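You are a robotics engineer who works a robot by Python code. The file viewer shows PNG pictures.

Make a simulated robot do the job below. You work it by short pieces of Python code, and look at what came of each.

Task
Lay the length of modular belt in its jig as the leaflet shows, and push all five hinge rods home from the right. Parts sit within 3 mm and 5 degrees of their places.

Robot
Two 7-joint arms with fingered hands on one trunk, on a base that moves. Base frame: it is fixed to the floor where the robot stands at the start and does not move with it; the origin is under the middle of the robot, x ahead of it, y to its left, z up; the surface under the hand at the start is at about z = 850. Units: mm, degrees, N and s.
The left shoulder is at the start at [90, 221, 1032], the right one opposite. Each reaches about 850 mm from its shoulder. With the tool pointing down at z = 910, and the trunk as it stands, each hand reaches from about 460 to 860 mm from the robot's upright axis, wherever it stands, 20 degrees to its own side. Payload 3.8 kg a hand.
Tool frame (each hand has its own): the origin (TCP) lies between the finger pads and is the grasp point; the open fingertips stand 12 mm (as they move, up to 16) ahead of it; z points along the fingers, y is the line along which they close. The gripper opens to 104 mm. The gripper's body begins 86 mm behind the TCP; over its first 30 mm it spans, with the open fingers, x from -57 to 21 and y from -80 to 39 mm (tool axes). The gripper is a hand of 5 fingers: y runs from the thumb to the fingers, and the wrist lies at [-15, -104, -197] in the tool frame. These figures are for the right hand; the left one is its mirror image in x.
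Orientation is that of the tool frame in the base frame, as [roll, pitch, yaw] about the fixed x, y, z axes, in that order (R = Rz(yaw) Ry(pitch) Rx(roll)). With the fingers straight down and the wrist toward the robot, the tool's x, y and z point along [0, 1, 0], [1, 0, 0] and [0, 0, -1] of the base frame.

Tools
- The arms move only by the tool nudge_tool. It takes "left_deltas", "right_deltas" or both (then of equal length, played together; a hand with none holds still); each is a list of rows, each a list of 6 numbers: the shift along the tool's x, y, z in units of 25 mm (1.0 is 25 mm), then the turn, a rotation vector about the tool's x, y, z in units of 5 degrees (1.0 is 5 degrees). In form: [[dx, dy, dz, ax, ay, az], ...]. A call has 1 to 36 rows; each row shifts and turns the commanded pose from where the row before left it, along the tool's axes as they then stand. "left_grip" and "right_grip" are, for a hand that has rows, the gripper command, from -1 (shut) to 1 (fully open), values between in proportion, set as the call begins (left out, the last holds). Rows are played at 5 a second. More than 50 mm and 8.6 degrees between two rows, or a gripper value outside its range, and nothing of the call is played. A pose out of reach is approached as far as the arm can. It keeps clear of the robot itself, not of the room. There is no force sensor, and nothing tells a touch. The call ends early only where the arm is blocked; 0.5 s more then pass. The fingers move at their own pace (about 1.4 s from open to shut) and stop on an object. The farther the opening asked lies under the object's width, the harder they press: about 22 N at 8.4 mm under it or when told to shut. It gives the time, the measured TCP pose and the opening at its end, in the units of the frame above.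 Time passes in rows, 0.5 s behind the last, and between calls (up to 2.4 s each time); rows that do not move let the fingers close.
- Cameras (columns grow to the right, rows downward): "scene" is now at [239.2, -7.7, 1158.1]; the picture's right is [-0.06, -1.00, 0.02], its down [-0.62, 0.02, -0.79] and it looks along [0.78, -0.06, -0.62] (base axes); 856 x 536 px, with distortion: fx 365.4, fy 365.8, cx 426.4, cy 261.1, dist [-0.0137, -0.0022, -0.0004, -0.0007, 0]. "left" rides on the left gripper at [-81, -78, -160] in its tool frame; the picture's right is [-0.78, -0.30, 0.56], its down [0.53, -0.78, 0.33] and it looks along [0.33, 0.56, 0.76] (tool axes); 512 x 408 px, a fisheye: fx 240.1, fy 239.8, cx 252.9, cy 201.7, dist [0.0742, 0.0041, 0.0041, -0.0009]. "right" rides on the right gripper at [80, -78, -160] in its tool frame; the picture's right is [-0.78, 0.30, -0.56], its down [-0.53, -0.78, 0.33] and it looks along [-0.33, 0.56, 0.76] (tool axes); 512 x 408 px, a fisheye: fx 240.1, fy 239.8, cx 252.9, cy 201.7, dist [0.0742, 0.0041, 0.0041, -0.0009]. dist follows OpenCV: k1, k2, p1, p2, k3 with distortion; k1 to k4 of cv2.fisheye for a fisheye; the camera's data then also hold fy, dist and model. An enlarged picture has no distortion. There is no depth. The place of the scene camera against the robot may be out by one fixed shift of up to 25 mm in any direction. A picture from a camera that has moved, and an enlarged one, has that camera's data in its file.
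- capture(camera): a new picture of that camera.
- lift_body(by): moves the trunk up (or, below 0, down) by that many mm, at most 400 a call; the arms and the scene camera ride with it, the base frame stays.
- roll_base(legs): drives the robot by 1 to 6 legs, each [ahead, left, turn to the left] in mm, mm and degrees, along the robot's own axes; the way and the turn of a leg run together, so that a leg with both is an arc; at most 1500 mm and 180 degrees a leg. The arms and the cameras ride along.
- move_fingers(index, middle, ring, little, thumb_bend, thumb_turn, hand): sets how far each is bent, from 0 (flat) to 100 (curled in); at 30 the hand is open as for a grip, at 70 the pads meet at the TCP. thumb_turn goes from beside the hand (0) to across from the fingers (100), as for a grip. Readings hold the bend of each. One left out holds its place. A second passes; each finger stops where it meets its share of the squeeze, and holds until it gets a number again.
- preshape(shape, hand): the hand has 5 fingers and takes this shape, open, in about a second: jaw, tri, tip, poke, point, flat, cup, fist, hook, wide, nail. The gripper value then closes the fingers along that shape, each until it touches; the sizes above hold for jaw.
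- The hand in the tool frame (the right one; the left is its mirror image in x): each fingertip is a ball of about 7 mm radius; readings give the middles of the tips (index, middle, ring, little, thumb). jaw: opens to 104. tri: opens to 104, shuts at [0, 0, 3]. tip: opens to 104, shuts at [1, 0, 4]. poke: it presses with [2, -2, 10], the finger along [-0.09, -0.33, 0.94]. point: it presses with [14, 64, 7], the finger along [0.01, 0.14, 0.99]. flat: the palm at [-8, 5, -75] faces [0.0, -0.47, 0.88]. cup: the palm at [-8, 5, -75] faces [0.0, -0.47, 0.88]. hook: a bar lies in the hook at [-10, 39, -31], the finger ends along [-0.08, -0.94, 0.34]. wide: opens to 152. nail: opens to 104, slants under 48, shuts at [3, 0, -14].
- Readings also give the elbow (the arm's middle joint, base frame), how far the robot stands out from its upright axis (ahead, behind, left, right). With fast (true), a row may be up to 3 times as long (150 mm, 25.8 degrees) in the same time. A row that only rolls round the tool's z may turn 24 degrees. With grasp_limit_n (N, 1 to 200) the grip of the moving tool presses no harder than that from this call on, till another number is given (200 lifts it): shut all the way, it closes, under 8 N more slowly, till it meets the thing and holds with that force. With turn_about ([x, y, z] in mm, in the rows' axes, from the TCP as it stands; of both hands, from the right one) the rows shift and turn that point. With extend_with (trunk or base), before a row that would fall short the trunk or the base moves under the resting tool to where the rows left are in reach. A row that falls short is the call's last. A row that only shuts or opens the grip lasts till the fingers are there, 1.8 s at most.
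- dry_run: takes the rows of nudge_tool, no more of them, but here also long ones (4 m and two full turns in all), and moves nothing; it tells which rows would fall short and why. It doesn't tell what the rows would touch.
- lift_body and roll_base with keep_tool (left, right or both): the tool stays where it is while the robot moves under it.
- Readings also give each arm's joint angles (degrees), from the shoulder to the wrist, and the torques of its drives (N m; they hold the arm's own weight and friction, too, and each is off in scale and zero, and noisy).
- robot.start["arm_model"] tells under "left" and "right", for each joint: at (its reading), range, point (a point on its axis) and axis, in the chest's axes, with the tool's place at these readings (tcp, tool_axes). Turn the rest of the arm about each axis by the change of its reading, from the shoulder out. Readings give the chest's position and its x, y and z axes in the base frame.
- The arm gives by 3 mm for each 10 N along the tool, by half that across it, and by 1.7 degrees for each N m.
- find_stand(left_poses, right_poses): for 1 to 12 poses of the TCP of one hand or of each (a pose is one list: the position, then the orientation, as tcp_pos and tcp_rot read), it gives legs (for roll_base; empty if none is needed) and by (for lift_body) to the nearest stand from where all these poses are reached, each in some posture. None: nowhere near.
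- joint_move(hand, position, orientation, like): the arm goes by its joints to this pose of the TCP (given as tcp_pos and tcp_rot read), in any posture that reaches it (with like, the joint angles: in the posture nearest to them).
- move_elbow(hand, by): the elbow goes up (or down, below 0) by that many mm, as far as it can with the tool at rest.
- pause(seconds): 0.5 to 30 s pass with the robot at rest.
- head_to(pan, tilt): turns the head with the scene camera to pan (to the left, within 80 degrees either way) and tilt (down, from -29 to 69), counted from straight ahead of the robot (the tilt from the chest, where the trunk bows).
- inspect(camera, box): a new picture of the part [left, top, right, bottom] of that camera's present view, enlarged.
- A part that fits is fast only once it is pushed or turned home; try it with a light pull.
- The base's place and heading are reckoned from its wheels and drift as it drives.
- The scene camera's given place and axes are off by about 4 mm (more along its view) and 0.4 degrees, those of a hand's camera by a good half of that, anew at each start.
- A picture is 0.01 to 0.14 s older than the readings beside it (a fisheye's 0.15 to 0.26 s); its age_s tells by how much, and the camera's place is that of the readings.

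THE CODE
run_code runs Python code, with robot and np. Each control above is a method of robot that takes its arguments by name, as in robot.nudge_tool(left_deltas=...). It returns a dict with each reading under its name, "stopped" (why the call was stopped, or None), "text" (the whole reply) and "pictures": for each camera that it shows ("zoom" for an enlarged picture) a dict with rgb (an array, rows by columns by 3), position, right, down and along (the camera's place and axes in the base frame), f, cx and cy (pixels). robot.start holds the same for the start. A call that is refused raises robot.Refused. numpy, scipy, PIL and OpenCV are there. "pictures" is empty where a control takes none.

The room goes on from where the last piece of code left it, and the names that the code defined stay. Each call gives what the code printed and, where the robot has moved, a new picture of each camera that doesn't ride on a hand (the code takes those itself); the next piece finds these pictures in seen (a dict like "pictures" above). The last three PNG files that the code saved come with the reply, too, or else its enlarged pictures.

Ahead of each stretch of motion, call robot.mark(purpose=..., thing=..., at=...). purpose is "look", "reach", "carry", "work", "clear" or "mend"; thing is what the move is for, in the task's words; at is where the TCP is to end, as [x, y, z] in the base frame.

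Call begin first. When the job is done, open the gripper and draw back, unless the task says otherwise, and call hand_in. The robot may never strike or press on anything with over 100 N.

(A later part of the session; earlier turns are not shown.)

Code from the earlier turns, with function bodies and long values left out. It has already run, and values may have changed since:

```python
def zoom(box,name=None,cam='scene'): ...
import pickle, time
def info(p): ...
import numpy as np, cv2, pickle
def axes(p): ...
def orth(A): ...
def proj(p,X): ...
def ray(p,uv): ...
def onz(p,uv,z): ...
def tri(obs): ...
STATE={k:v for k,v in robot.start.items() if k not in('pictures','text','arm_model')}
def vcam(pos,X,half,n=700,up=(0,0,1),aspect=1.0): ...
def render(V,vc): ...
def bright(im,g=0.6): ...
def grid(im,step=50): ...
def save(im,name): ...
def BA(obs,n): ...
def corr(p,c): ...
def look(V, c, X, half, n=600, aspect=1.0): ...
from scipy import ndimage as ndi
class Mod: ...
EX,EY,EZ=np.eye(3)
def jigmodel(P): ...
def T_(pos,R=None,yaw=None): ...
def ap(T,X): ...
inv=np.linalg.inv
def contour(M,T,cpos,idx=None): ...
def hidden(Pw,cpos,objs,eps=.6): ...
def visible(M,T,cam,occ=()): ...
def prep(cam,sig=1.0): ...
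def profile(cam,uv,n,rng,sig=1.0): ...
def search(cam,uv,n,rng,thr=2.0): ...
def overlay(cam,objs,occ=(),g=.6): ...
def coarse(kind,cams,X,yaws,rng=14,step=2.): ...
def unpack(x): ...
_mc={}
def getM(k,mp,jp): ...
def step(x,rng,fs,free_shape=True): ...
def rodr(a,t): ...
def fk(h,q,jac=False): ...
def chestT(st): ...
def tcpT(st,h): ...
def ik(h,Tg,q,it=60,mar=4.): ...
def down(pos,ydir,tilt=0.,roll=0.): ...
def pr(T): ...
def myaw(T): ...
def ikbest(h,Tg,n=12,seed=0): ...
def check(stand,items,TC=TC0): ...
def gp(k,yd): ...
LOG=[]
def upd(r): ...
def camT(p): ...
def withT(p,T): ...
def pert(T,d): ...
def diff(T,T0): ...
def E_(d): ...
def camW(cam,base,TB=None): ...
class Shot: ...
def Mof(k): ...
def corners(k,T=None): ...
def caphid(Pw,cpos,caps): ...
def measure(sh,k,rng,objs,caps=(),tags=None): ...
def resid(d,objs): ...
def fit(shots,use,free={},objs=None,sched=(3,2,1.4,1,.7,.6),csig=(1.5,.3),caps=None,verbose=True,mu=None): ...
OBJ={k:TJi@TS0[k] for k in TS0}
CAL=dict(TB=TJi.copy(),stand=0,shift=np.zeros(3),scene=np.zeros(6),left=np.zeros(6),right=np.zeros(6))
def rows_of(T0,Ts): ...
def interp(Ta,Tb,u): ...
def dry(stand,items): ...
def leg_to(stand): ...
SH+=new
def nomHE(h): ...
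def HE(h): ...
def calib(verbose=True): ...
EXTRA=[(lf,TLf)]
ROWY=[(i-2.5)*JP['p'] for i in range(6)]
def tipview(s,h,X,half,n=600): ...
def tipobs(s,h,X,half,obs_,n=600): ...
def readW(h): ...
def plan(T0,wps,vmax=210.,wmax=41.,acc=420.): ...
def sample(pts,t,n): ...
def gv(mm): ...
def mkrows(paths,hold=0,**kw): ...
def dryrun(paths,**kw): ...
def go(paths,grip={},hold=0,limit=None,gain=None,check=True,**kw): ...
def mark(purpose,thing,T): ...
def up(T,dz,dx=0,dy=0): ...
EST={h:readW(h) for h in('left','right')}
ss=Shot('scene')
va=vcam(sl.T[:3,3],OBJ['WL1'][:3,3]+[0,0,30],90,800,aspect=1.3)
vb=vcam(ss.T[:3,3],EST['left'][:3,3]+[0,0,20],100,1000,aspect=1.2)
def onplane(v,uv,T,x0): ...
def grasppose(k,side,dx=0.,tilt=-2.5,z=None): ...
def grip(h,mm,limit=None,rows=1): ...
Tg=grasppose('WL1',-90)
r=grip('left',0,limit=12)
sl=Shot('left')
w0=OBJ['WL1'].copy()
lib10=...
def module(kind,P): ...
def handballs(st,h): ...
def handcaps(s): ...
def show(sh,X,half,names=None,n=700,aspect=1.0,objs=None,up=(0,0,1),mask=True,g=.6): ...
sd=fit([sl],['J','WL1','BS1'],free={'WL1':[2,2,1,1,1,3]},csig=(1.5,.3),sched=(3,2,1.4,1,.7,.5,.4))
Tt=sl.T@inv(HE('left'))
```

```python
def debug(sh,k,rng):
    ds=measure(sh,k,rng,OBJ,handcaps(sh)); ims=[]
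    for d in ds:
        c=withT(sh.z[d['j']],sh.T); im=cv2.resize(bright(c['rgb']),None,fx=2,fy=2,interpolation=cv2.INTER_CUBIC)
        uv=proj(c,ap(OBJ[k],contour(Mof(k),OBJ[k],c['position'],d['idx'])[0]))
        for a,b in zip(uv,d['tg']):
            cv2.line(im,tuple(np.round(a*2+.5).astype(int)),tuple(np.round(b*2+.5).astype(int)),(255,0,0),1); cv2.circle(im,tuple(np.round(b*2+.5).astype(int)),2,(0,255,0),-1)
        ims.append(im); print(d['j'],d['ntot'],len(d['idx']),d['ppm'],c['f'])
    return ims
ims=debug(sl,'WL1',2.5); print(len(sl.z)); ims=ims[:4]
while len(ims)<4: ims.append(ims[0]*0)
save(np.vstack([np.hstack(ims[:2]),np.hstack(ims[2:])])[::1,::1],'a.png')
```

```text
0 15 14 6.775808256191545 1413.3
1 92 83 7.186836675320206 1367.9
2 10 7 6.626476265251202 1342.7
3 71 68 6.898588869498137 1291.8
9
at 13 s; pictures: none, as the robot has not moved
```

View /workdir/runs/start0/a.png

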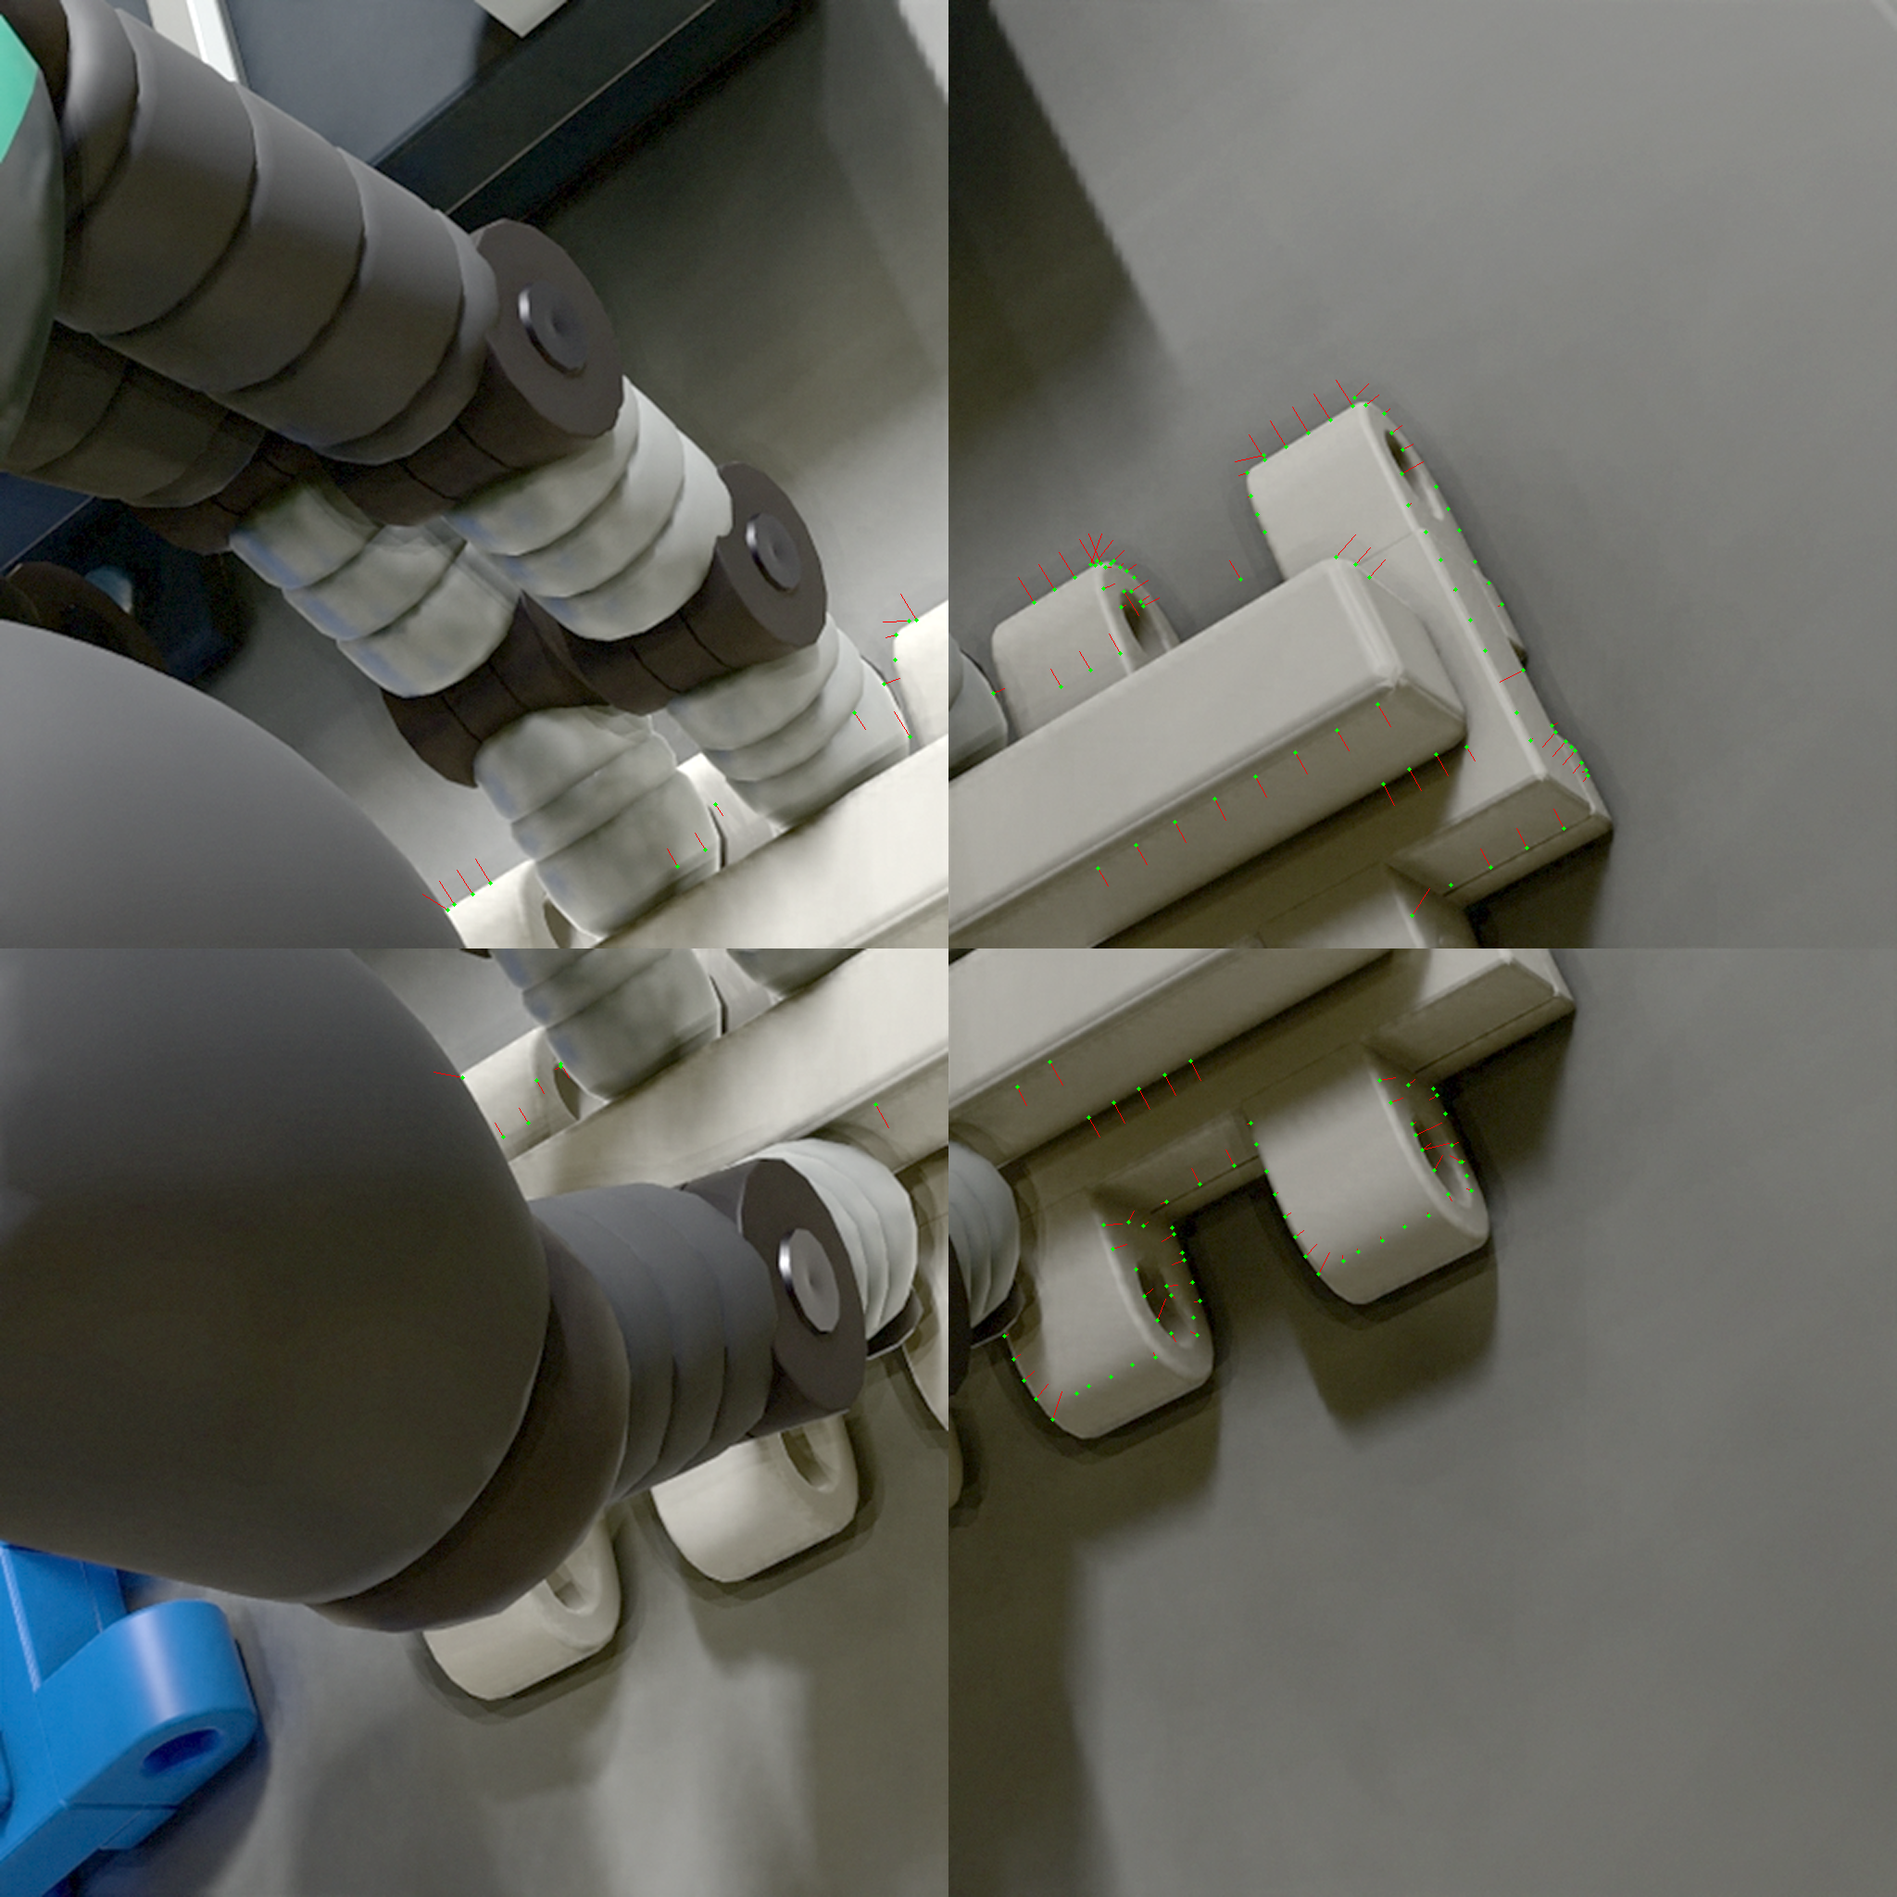

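```python
lib11=r'''
def gather(sh,k,rng,objs,caps):
    M=Mof(k); T=objs[k]; cp_=sh.T[:3,3]; P,ok,sil=contour(M,T,cp_); Pw=ap(T,P); idx=np.where(ok)[0]; cams=sh.cams(); best=np.full(len(idx),-1); sc=np.zeros(len(idx))
    for j,c in enumerate(cams):
        uv=proj(c,Pw[idx]); H,W=c['rgb'].shape[:2]; m=np.minimum(np.minimum(uv[:,0],W-uv[:,0]),np.minimum(uv[:,1],H-uv[:,1]))
        s_=np.where((m>8)&((Pw[idx]-cp_)@c['along']>20),np.minimum(m,50)*c['f'],0); b=s_>sc; best[b]=j; sc[b]=s_[b]
    idx=idx[best>=0]; best=best[best>=0]
    if not len(idx): return []
    h=hidden(Pw[idx],cp_,[(Mof(j),objs[j]) for j in objs]+EXTRA)|caphid(Pw[idx],cp_,caps); idx=idx[~h]; best=best[~h]; out=[]
    for j in set(best):
        c=cams[j]; ii=idx[best==j]; uv=proj(c,Pw[ii]); t2=proj(c,Pw[ii]+M.t[ii]@T[:3,:3].T*.5)-uv; t2/=np.linalg.norm(t2,axis=1,keepdims=True)
        n=np.c_[-t2[:,1],t2[:,0]]; ppm=np.median(c['f']/((Pw[ii]-cp_)@c['along']))
        s,g=profile(c,uv,n,int(np.ceil(rng*ppm))); _,g2=profile(c,uv,n,int(np.ceil(rng*ppm)))[0],None
        grid_=np.arange(-rng+.1,rng-.1,.1); G_=np.array([np.interp(grid_*ppm,s,gg) for gg in g])
        d=dict(sh=sh,k=k,j=j,idx=ii,tg=uv,n=n); r,Jc,Jo=resid(d,objs)
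        G_=np.tanh(G_/9.); G_=G_-ndi.uniform_filter1d(G_,25,axis=1,mode='nearest')
        out.append((G_,Jc/ppm,Jo/ppm))
    return out
def cem(parts,which,sig,rng,Jmap=None,seed=0):
    G_=np.concatenate([p[0] for p in parts]); J=np.concatenate([p[which] for p in parts]); rs_=np.random.RandomState(seed)
    if Jmap is not None: J=J@Jmap
    sig=np.asarray(sig,float); N=len(G_); ar=np.arange(N)[None,:]
    def score(D,Gb):
        s=np.round((D@J.T+rng-.1)/.1).astype(int); inside=(s>=0)&(s<Gb.shape[1])
        return (Gb[ar,np.clip(s,0,Gb.shape[1]-1)]*inside).mean(1)-.004*((D/sig)**2).sum(1)
    D=rs_.randn(12000,len(sig))*sig
    for bl,keep,sh_ in ((5,300,.3),(4,150,.2),(3,80,.12),(2,40,.07),(1.5,20,.04),(1.2,10,.02)):
        Gb=ndi.gaussian_filter1d(G_,bl,axis=1)*np.sqrt(bl); sc=score(D,Gb); o=np.argsort(-sc)[:keep]; E=D[o]; best=(E[0],sc[o[0]])
        D=np.r_[E,E[rs_.randint(keep,size=4000)]+rs_.randn(4000,len(sig))*sig*sh_]
    return best
def coarse_obj(shots,k,sig,rng=7.,objs=None,about=15.):
    objs=OBJ if objs is None else objs; parts=sum([gather(s,k,rng,objs,handcaps(s)) for s in shots],[])
    if not parts: return None
    # turn about a point at the grip's height
    c=objs[k][:3,2]*about; Jm=np.eye(6); Jm[:3,3:]=np.radians(np.array([np.cross(e,-c) for e in np.eye(3)]).T)
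    d,sc=cem(parts,2,sig,rng,Jm); objs[k]=pert(objs[k],Jm@d); return d,sc
def coarse_cam(s,use,sig=(2,2,2,.3,.3,.3),rng=7.):
    caps=handcaps(s); parts=sum([gather(s,k,rng,OBJ,caps) for k in use],[])
    if not parts: return None
    d,sc=cem(parts,1,sig,rng); s.T=pert(s.T,d); return d,sc
'''
exec(lib11)
OBJ['WL1']=w0.copy(); sl.T=sl.T0.copy(); t0=time.time()
print(coarse_cam(sl,['J','BS1'])); fit([sl],['J','BS1'],sched=(1,.7,.5))
print(coarse_obj([sl],'WL1',[2,2,1,1.5,1.5,2]),time.time()-t0)
sd=fit([sl],['J','WL1','BS1'],free={'WL1':[2,2,2,3,3,3]},csig=(1.5,.3),sched=(1,.7,.5,.4)); print(diff(OBJ['WL1'],w0),sd)
Tt=sl.T@inv(HE('left')); print('tcp by vision - est',diff(Tt,EST['left']))
save(show(sl,OBJ['WL1'][:3,3]+[0,0,15],60,n=900,aspect=1.3),'d.png')
```

```text
(array([ 1.96, -1.06,  1.22, -0.02, -0.15,  0.01]), np.float64(0.1719242377578822))
l/J:213,0.18 l/BS1:60,0.13
 cam left [ 1.89 -1.05  1.29  0.   -0.09 -0.08]
(array([-1.58,  0.08,  0.51,  0.35, -0.19, -1.11]), np.float64(0.30488281816964996)) 1.6280412673950195
l/J:214,0.19 l/WL1:215,0.11 l/BS1:59,0.13
 cam left [ 1.84 -1.    1.18  0.01 -0.1  -0.09]
[-1.67  0.08  0.71  0.04 -0.27 -1.27] {'WL1': array([0.15, 0.18, 0.29, 0.21, 0.2 , 0.1 ])}
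tcp by vision - est [ 0.28 -0.84  0.77  0.05 -0.04 -0.12]
at 13 s; pictures: d.png
```

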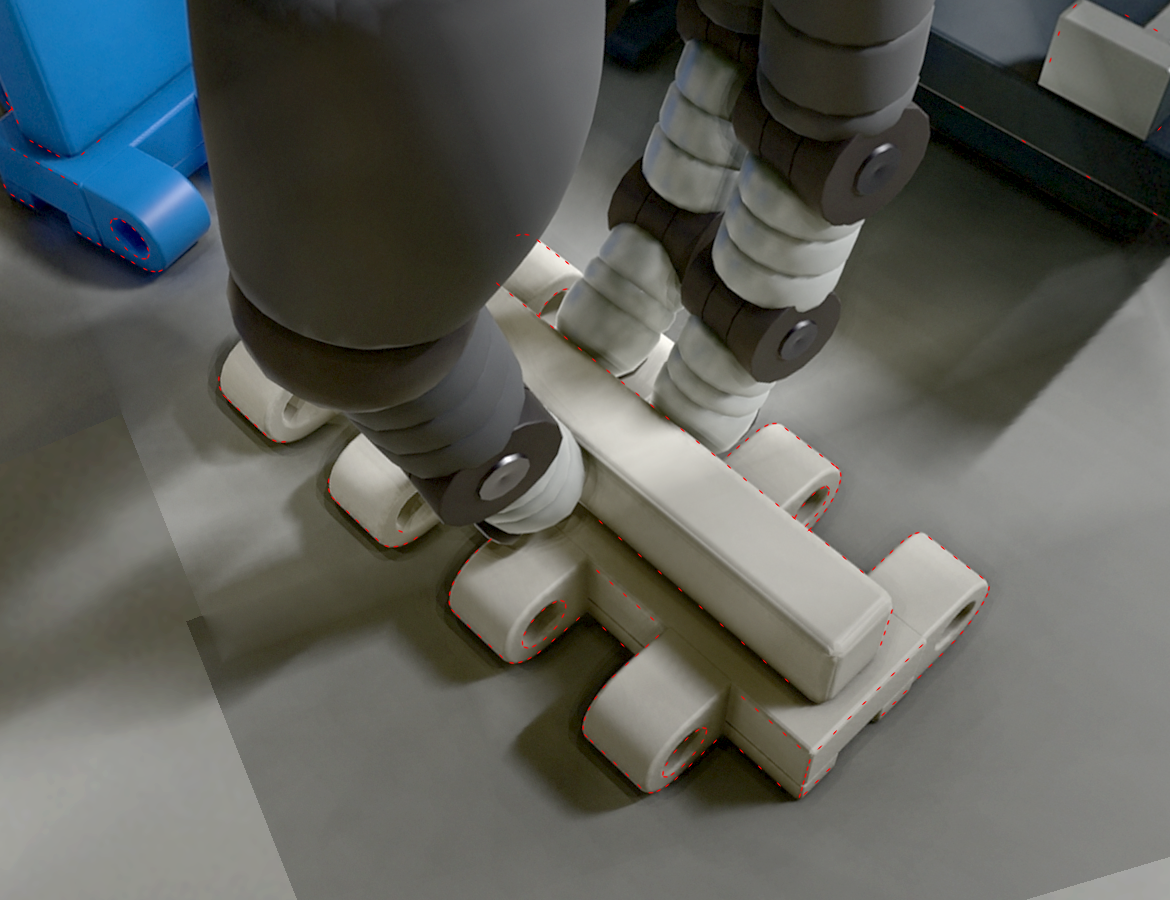

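View /workdir/runs/start0/d.png

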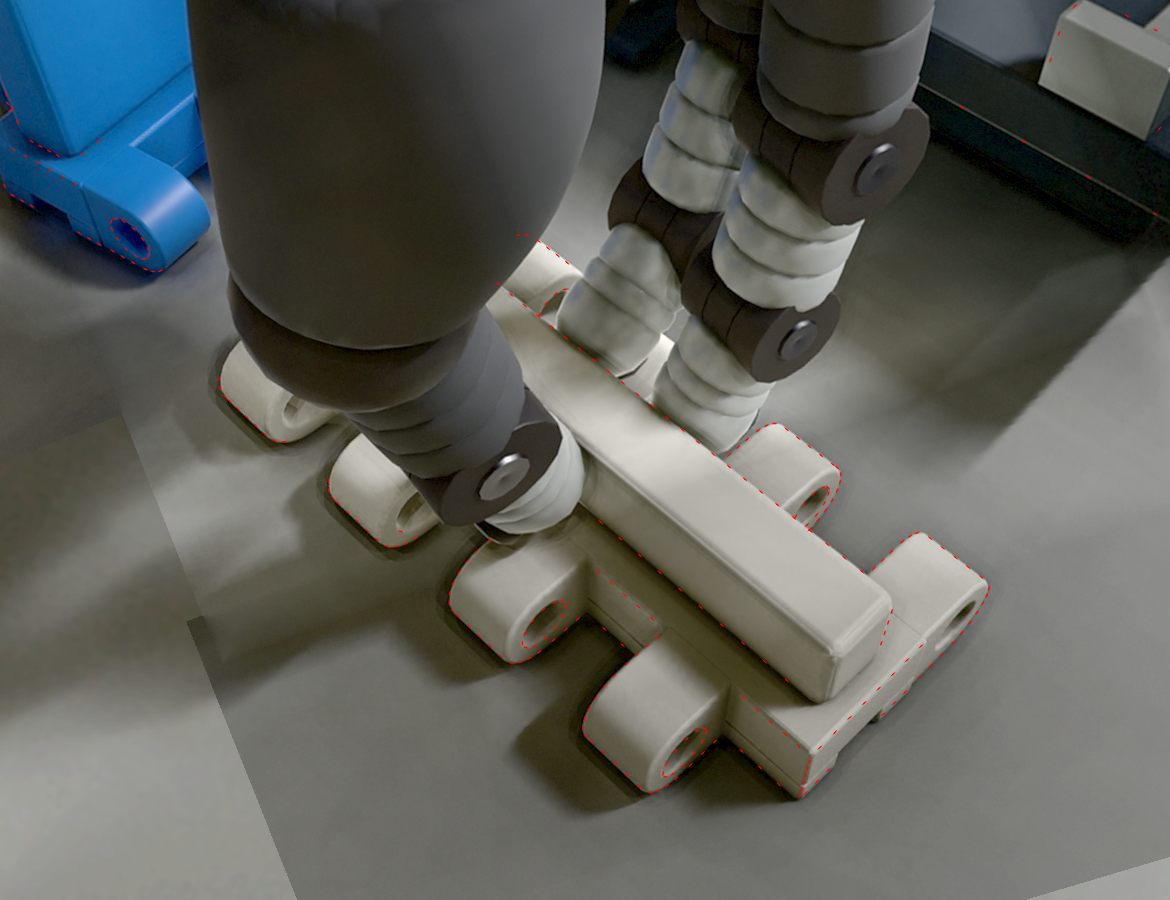

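```python
lib12=r'''
HELD={}   # hand -> (name, module in tool frame)
RZ180=T_([0,0,0],yaw=180)
def hold(h,k,Tt): HELD[h]=(k,inv(Tt)@OBJ[k])
def tcp_for(h,Tm):
    k,Gm=HELD[h]; a=Tm@inv(Gm); b=Tm@RZ180@inv(Gm)
    return a if a[1,1]>b[1,1] else b
def slot(row,x,z=0.): return T_([x,ROWY[row-1],z],yaw=0)
def slot_err(k,Ts_):
    a=diff(OBJ[k],Ts_); b=diff(OBJ[k]@RZ180,Ts_); return a if abs(a[5])<abs(b[5]) else b
def near(T,R,skip=()):
    return [k for k in OBJ if k!='J' and k not in skip and k not in [v[0] for v in HELD.values()] and np.linalg.norm(OBJ[k][:2,3]-T[:2,3])<R]
def sync():
    for h,(k,Gm) in HELD.items(): OBJ[k]=EST[h]@Gm
def measure_held(h,others=('scene',),Ts_=None,sig=(1.2,1.2,1.2,1.5,1.5,1.5),keep=False,pic=True,half=75):
    k,Gm=HELD[h]; sync(); s=Shot(h); s.T=pert(s.T,diff(EST[h]@HE(h),s.T)*.6); s.T0=s.T.copy()
    s.cover(corners(k)); s.cover(corners('J'),tile=(135,135)); ref=['J']+[j for j in near(OBJ[k],170)]
    c1=coarse_cam(s,ref); fit([s],ref,sched=(1,.7,.5),verbose=False)
    OBJ[k]=s.T@inv(HE(h))@Gm; c2=coarse_obj([s],k,sig); shots=[s]
    for o in others:
        s2=Shot(o); s2.cover(corners(k)); s2.cover(corners('J'),tile=(214,134) if o=='scene' else (135,135)); coarse_cam(s2,ref,sig=(1,1,1,.15,.15,.15)); fit([s2],ref,sched=(1,.7),verbose=False); shots.append(s2)
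    sd=fit(shots,ref+[k],free={k:[3,3,3,4,4,4]},sched=(1,.7,.5,.4))
    Tt=s.T@inv(HE(h)); Gn=inv(Tt)@OBJ[k]
    print('scores %.2f %.2f'%(c1[1],c2[1]),'tcp vision-est',diff(Tt,EST[h]),'\n slip in hand',diff(Gn,Gm),'sd',sd[k])
    EST[h]=Tt; HELD[h]=(k,Gn); LAST[:]=shots
    if Ts_ is not None: print(' module - slot',slot_err(k,Ts_))
    if keep: SH.append(s)
    if pic: save(np.hstack([show(q,OBJ[k][:3,3]+[0,0,10],half,n=760,aspect=1.25 if len(shots)<3 else .9) for q in shots]),'p%d.png'%(len(LOG)%7))
    return shots
LAST=[]
'''
exec(lib12)
SH.append(sl)
EST['left']=Tt; hold('left','WL1',Tt); print(HELD['left'][1][:3,3])
S1=slot(1,-50); Tp=tcp_for('left',S1)
mark('carry','long white module, row 1 left',Tp)
a=up(EST['left'],35); b=interp(up(EST['left'],85),up(Tp,40),.3)
go({'left':[(a,120,20),b,(up(Tp,42),None,20),(up(Tp,18),100)]},hold=1)
measure_held('left',Ts_=S1,keep=True)
```

```text
[ 0.84 -3.12 25.74]
left rows 17 at [-49.2 -92.9  43.8] err [ 1.56  1.91  0.5   0.13 -0.1   0.15] gap 6.2 elbow [-344. -251.   77.]
l/J:268,0.09 l/WL1:209,0.08 s/J:66,0.10 s/WL1:23,0.13
 cam left [-0.22 -0.   -0.72  0.24  0.01 -0.02]
 cam scene [ 0.4   0.17 -0.42  0.07  0.08 -0.03]
scores 0.36 0.31 tcp vision-est [-0.63  0.55 -0.84  0.22 -0.03 -0.03] 
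 slip in hand [ 0.46  0.93 -0.04 -0.26  0.52 -2.63] sd [0.15 0.13 0.28 0.21 0.19 0.1 ]
 module - slot [-0.14  2.75 17.53  0.55  0.33  2.71]
at 17 s; pictures: scene, p2.png
```

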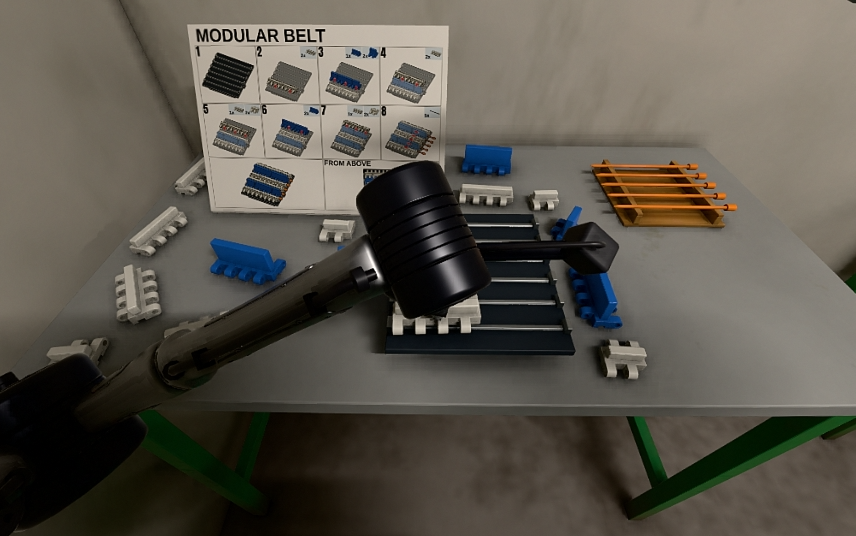

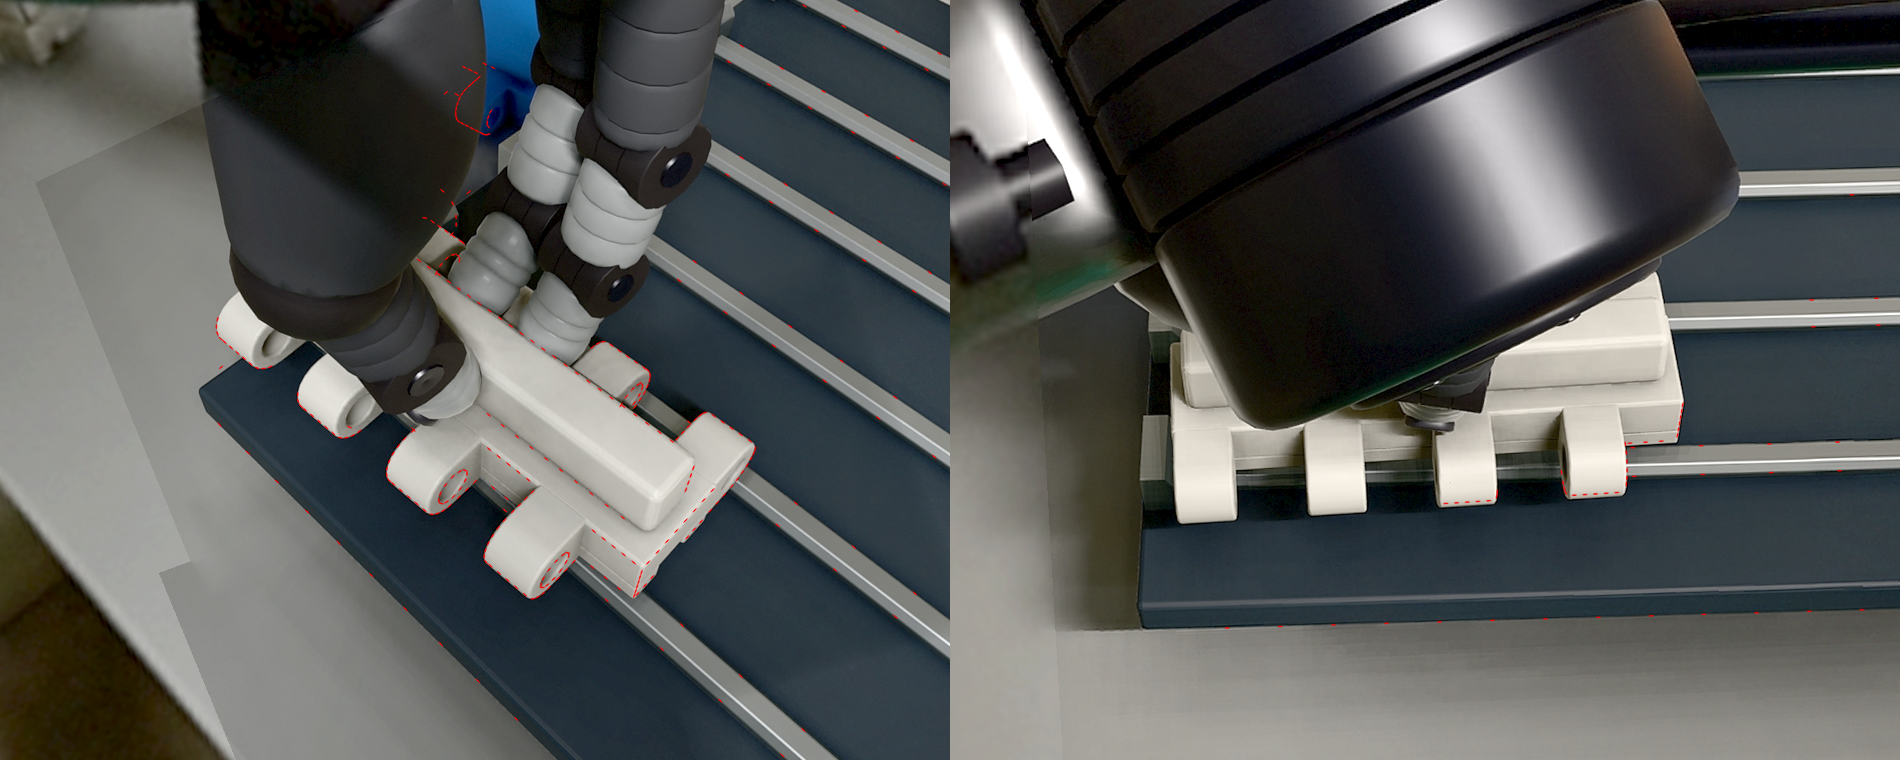

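```python
lib10=lib10.replace("chain([([-15*sx,-45,-120],32),([-15*sx,-71,-153],40),([-15*sx,-104,-197],42)])","chain([([-15*sx,-45,-120],26),([-15*sx,-71,-153],29),([-15*sx,-104,-197],36)])").replace("(w*(1-u)+e*u,48)","(w*(1-u)+e*u,27)").replace("-85,-170]),36)","-83,-168]),24)")
exec(lib10); _mc.clear()
sd=fit(LAST,['J','WL1'],free={'WL1':[3,3,3,4,4,4]},sched=(.7,.5,.4)); print(slot_err('WL1',S1),sd)
EST['left']=LAST[0].T@inv(HE('left')); hold('left','WL1',EST['left'])
Tp=tcp_for('left',S1)
go({'left':[(up(Tp,13),40,3),(up(Tp,5),30)]},hold=1)
measure_held('left',Ts_=S1)
```

```text
l/J:270,0.10 l/WL1:211,0.08 s/J:149,0.16 s/WL1:160,0.09
 cam left [-0.18 -0.26 -1.14  0.33 -0.02  0.01]
 cam scene [ 1.05  0.49 -0.16  0.03  0.17 -0.02]
[-0.16  2.82 17.02  0.88  0.35  2.72] {'WL1': array([0.12, 0.12, 0.23, 0.2 , 0.15, 0.08])}
left rows 5 at [-48.8 -93.7  31. ] err [-0.05 -0.81  0.48 -0.19 -0.22  0.27] gap 6.2 elbow [-357. -259.   73.]
l/J:264,0.10 l/WL1:210,0.11 s/J:137,0.14 s/WL1:160,0.08
 cam left [-0.   -0.87  0.67  0.16 -0.08  0.14]
 cam scene [2.11 0.25 0.21 0.01 0.23 0.08]
scores 0.36 0.36 tcp vision-est [-0.13 -1.25  0.86  0.06 -0.16  0.23] 
 slip in hand [ 0.07  0.06  0.22 -0.04 -0.04 -0.08] sd [0.13 0.13 0.25 0.22 0.15 0.08]
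 module - slot [-0.11 -1.16  5.64  0.1  -0.2   0.3 ]
at 18 s; pictures: scene, p3.png
```

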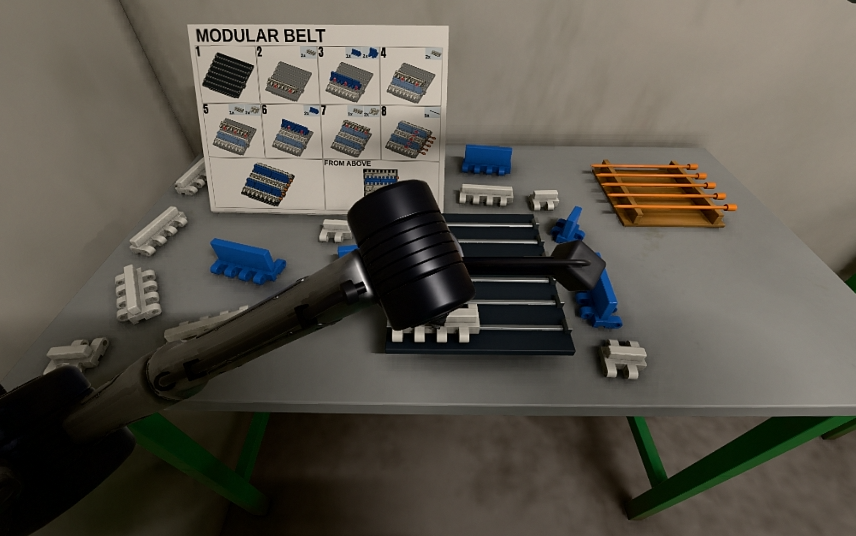

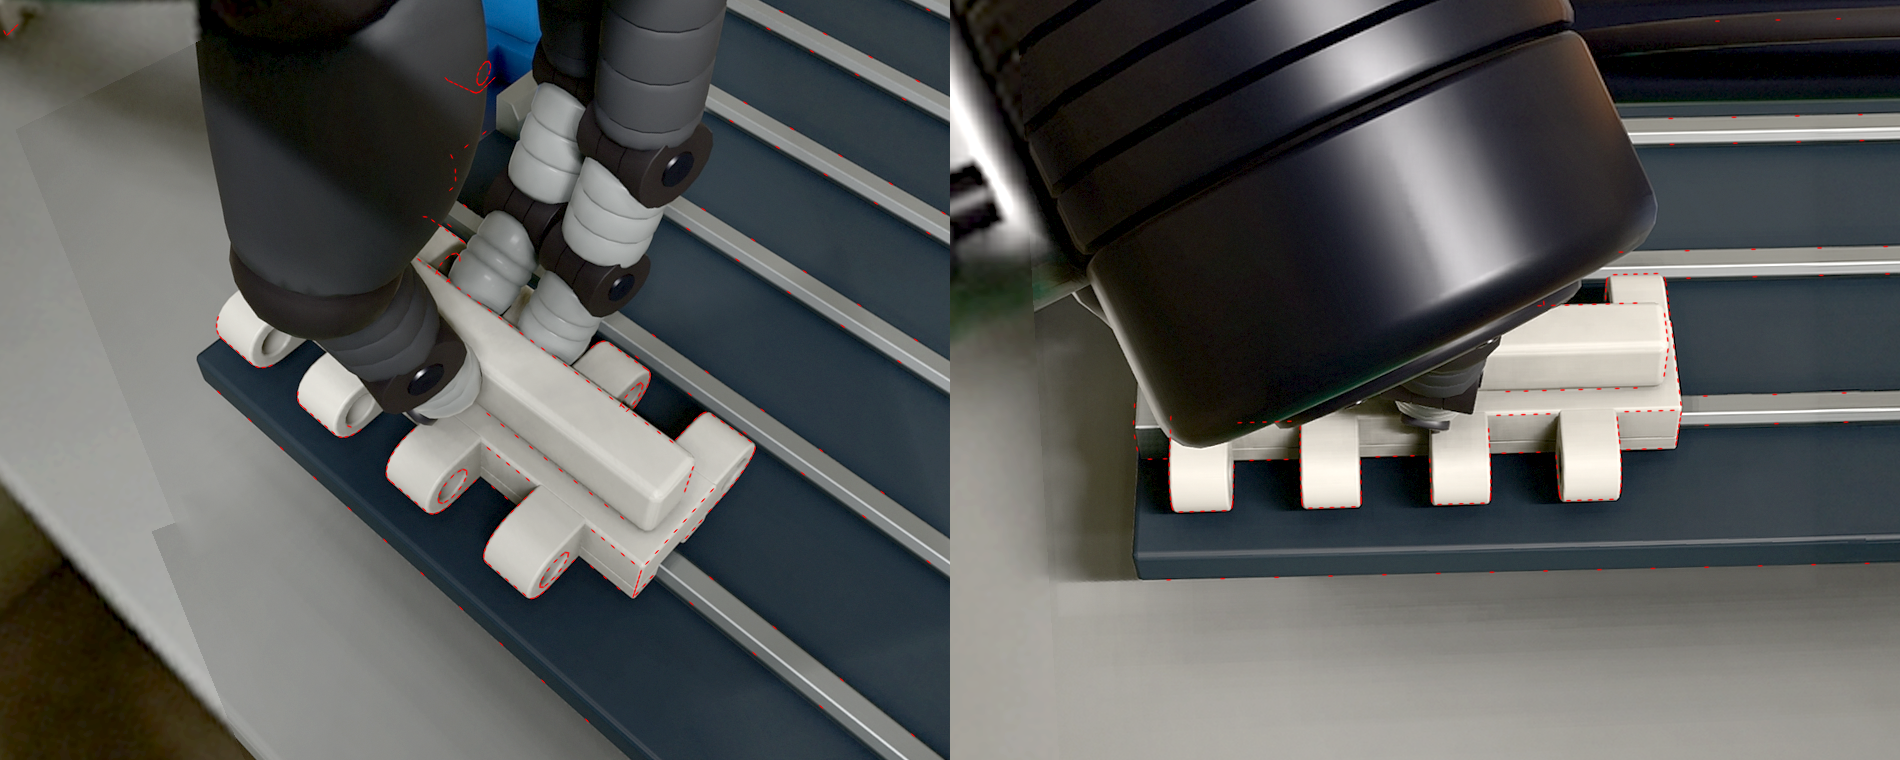

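```python
lib12=lib12.replace("""s2=Shot(o); s2.cover(corners(k)); s2.cover(corners('J'),tile=(214,134) if o=='scene' else (135,135)); coarse_cam(s2,ref,sig=(1,1,1,.15,.15,.15)); fit([s2],ref,sched=(1,.7),verbose=False); shots.append(s2)""",
"""s2=Shot(o); s2.cover(corners(k)); s2.cover(corners('J'),tile=(214,134) if o=='scene' else (135,135))
        if o=='scene':
            ex=[j for j in near(OBJ['J'],400) if abs(OBJ[j][0,3])>120]; ex=[j for j in ex if not caphid(OBJ[j][None,:3,3],s2.T[:3,3],handcaps(s2))[0]]
            ex=sorted(ex,key=lambda j:OBJ[j][0,3]); ex=list(dict.fromkeys(ex[:1]+ex[-2:]))
            for j in ex: s2.cover(corners(j))
            ref=list(dict.fromkeys(ref+ex))
        coarse_cam(s2,ref,sig=(.7,.7,.7,.1,.1,.1) if o=='scene' else (2,2,2,.3,.3,.3)); fit([s2],ref,sched=(1,.7),verbose=False); shots.append(s2)""")
H_=dict(HELD); exec(lib12); HELD.update(H_)
Tp=tcp_for('left',S1)
go({'left':[(up(Tp,3.5),20,1),(up(Tp,-0.2),15)]},hold=1)
measure_held('left',Ts_=S1)
```

```text
left rows 4 at [-48.7 -93.8  26. ] err [-0.46 -1.01  1.97 -0.64  0.15 -0.26] gap 5.7 elbow [-356. -262.   70.]
l/J:264,0.11 l/BL3:295,0.14 l/WS4:91,0.15 l/WL1:211,0.10 s/J:143,0.13 s/BL1:302,0.08 s/BL3:160,0.07 s/WS4:206,0.08 s/WL1:164,0.09
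 cam left [ 0.43  0.72  1.41 -0.17  0.25 -0.03]
 cam scene [ 0.02  0.56 -0.12 -0.01  0.03 -0.  ]
scores 0.35 0.35 tcp vision-est [-0.53 -0.08  1.83 -0.45  0.36 -0.12] 
 slip in hand [-0.79 -0.39 -0.32  0.97 -2.31  1.38] sd [0.08 0.11 0.17 0.2  0.14 0.07]
 module - slot [ 0.07 -0.7   1.96 -1.47 -1.88 -1.57]
at 19 s; pictures: scene, p4.png
```

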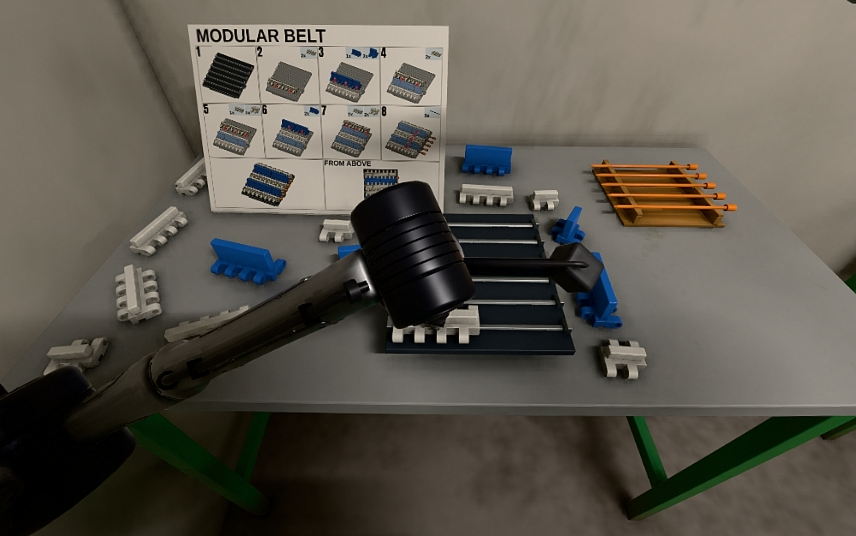

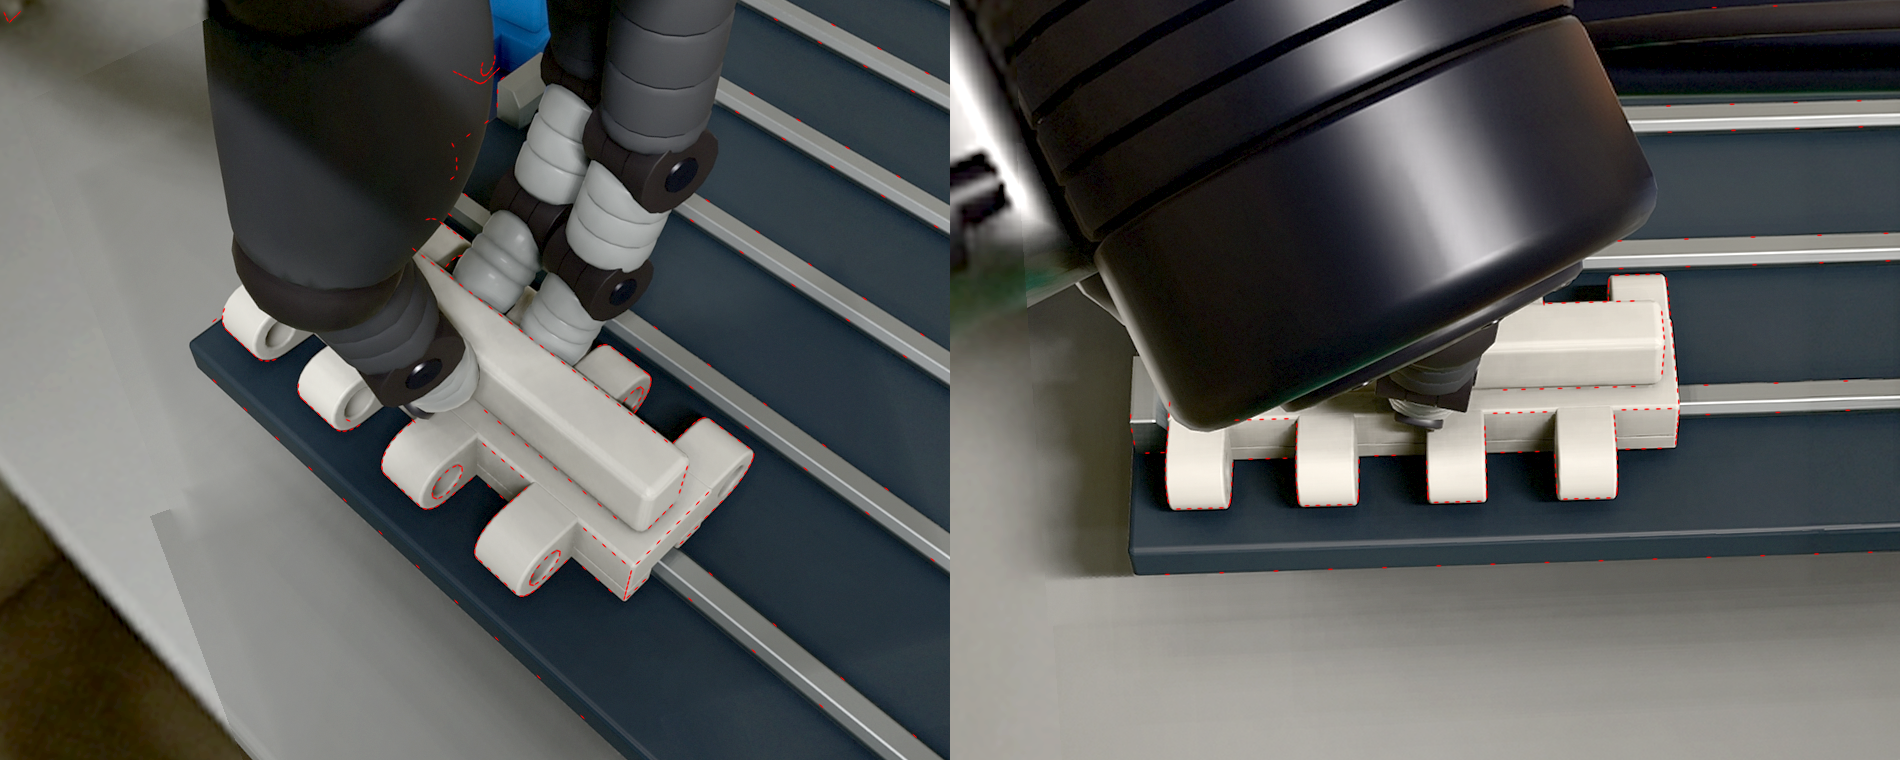

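```python
s=LAST[0]; Xe=ap(OBJ['WL1'],[49*np.sign(OBJ['WL1'][0,0]),0,3])
s.cover(Xe+np.array([[-15,-15,-8],[15,15,8],[15,-15,0],[-15,15,0]]),minb=(50,50)); LAST[1].cover(Xe+np.array([[-15,-15,-8],[15,15,8]]),minb=(80,50))
def mk(sh,X,half,pts,n=800):
    v=sh.view(X,half,n); im=bright(v['rgb']).copy()
    for p in proj(v,pts): cv2.circle(im,tuple(np.round(p).astype(int)),3,(255,0,0),-1)
    return grid(im),v
sg=np.sign(OBJ['WL1'][0,0]); gp_=ap(OBJ['WL1'],[[49.4*sg,y,z] for y in(-4,4) for z in (0,4)])
a,va=mk(s,Xe,20,gp_); b,vb=mk(LAST[1],Xe,20,gp_)
save(np.hstack([a,b]),'a.png')
# grooves seen square-on in the first scene pictures
k='BL3'; Xg=ap(OBJ[k],[-49.4,0,3]); a,v1=mk(SH[0],Xg,16,ap(OBJ[k],[[-49.4,y,z] for y in(-4,4) for z in (0,4)]))
Xb=np.array([-100,ROWY[0],2]); b,v2=mk(SH[0],Xb,16,[[-100.3,ROWY[0]+y,z] for y in(-2.85,2.85) for z in (0,3)])
save(np.hstack([a,b]),'b.png')
```

```text
at 19 s; pictures: a.png, b.png
```

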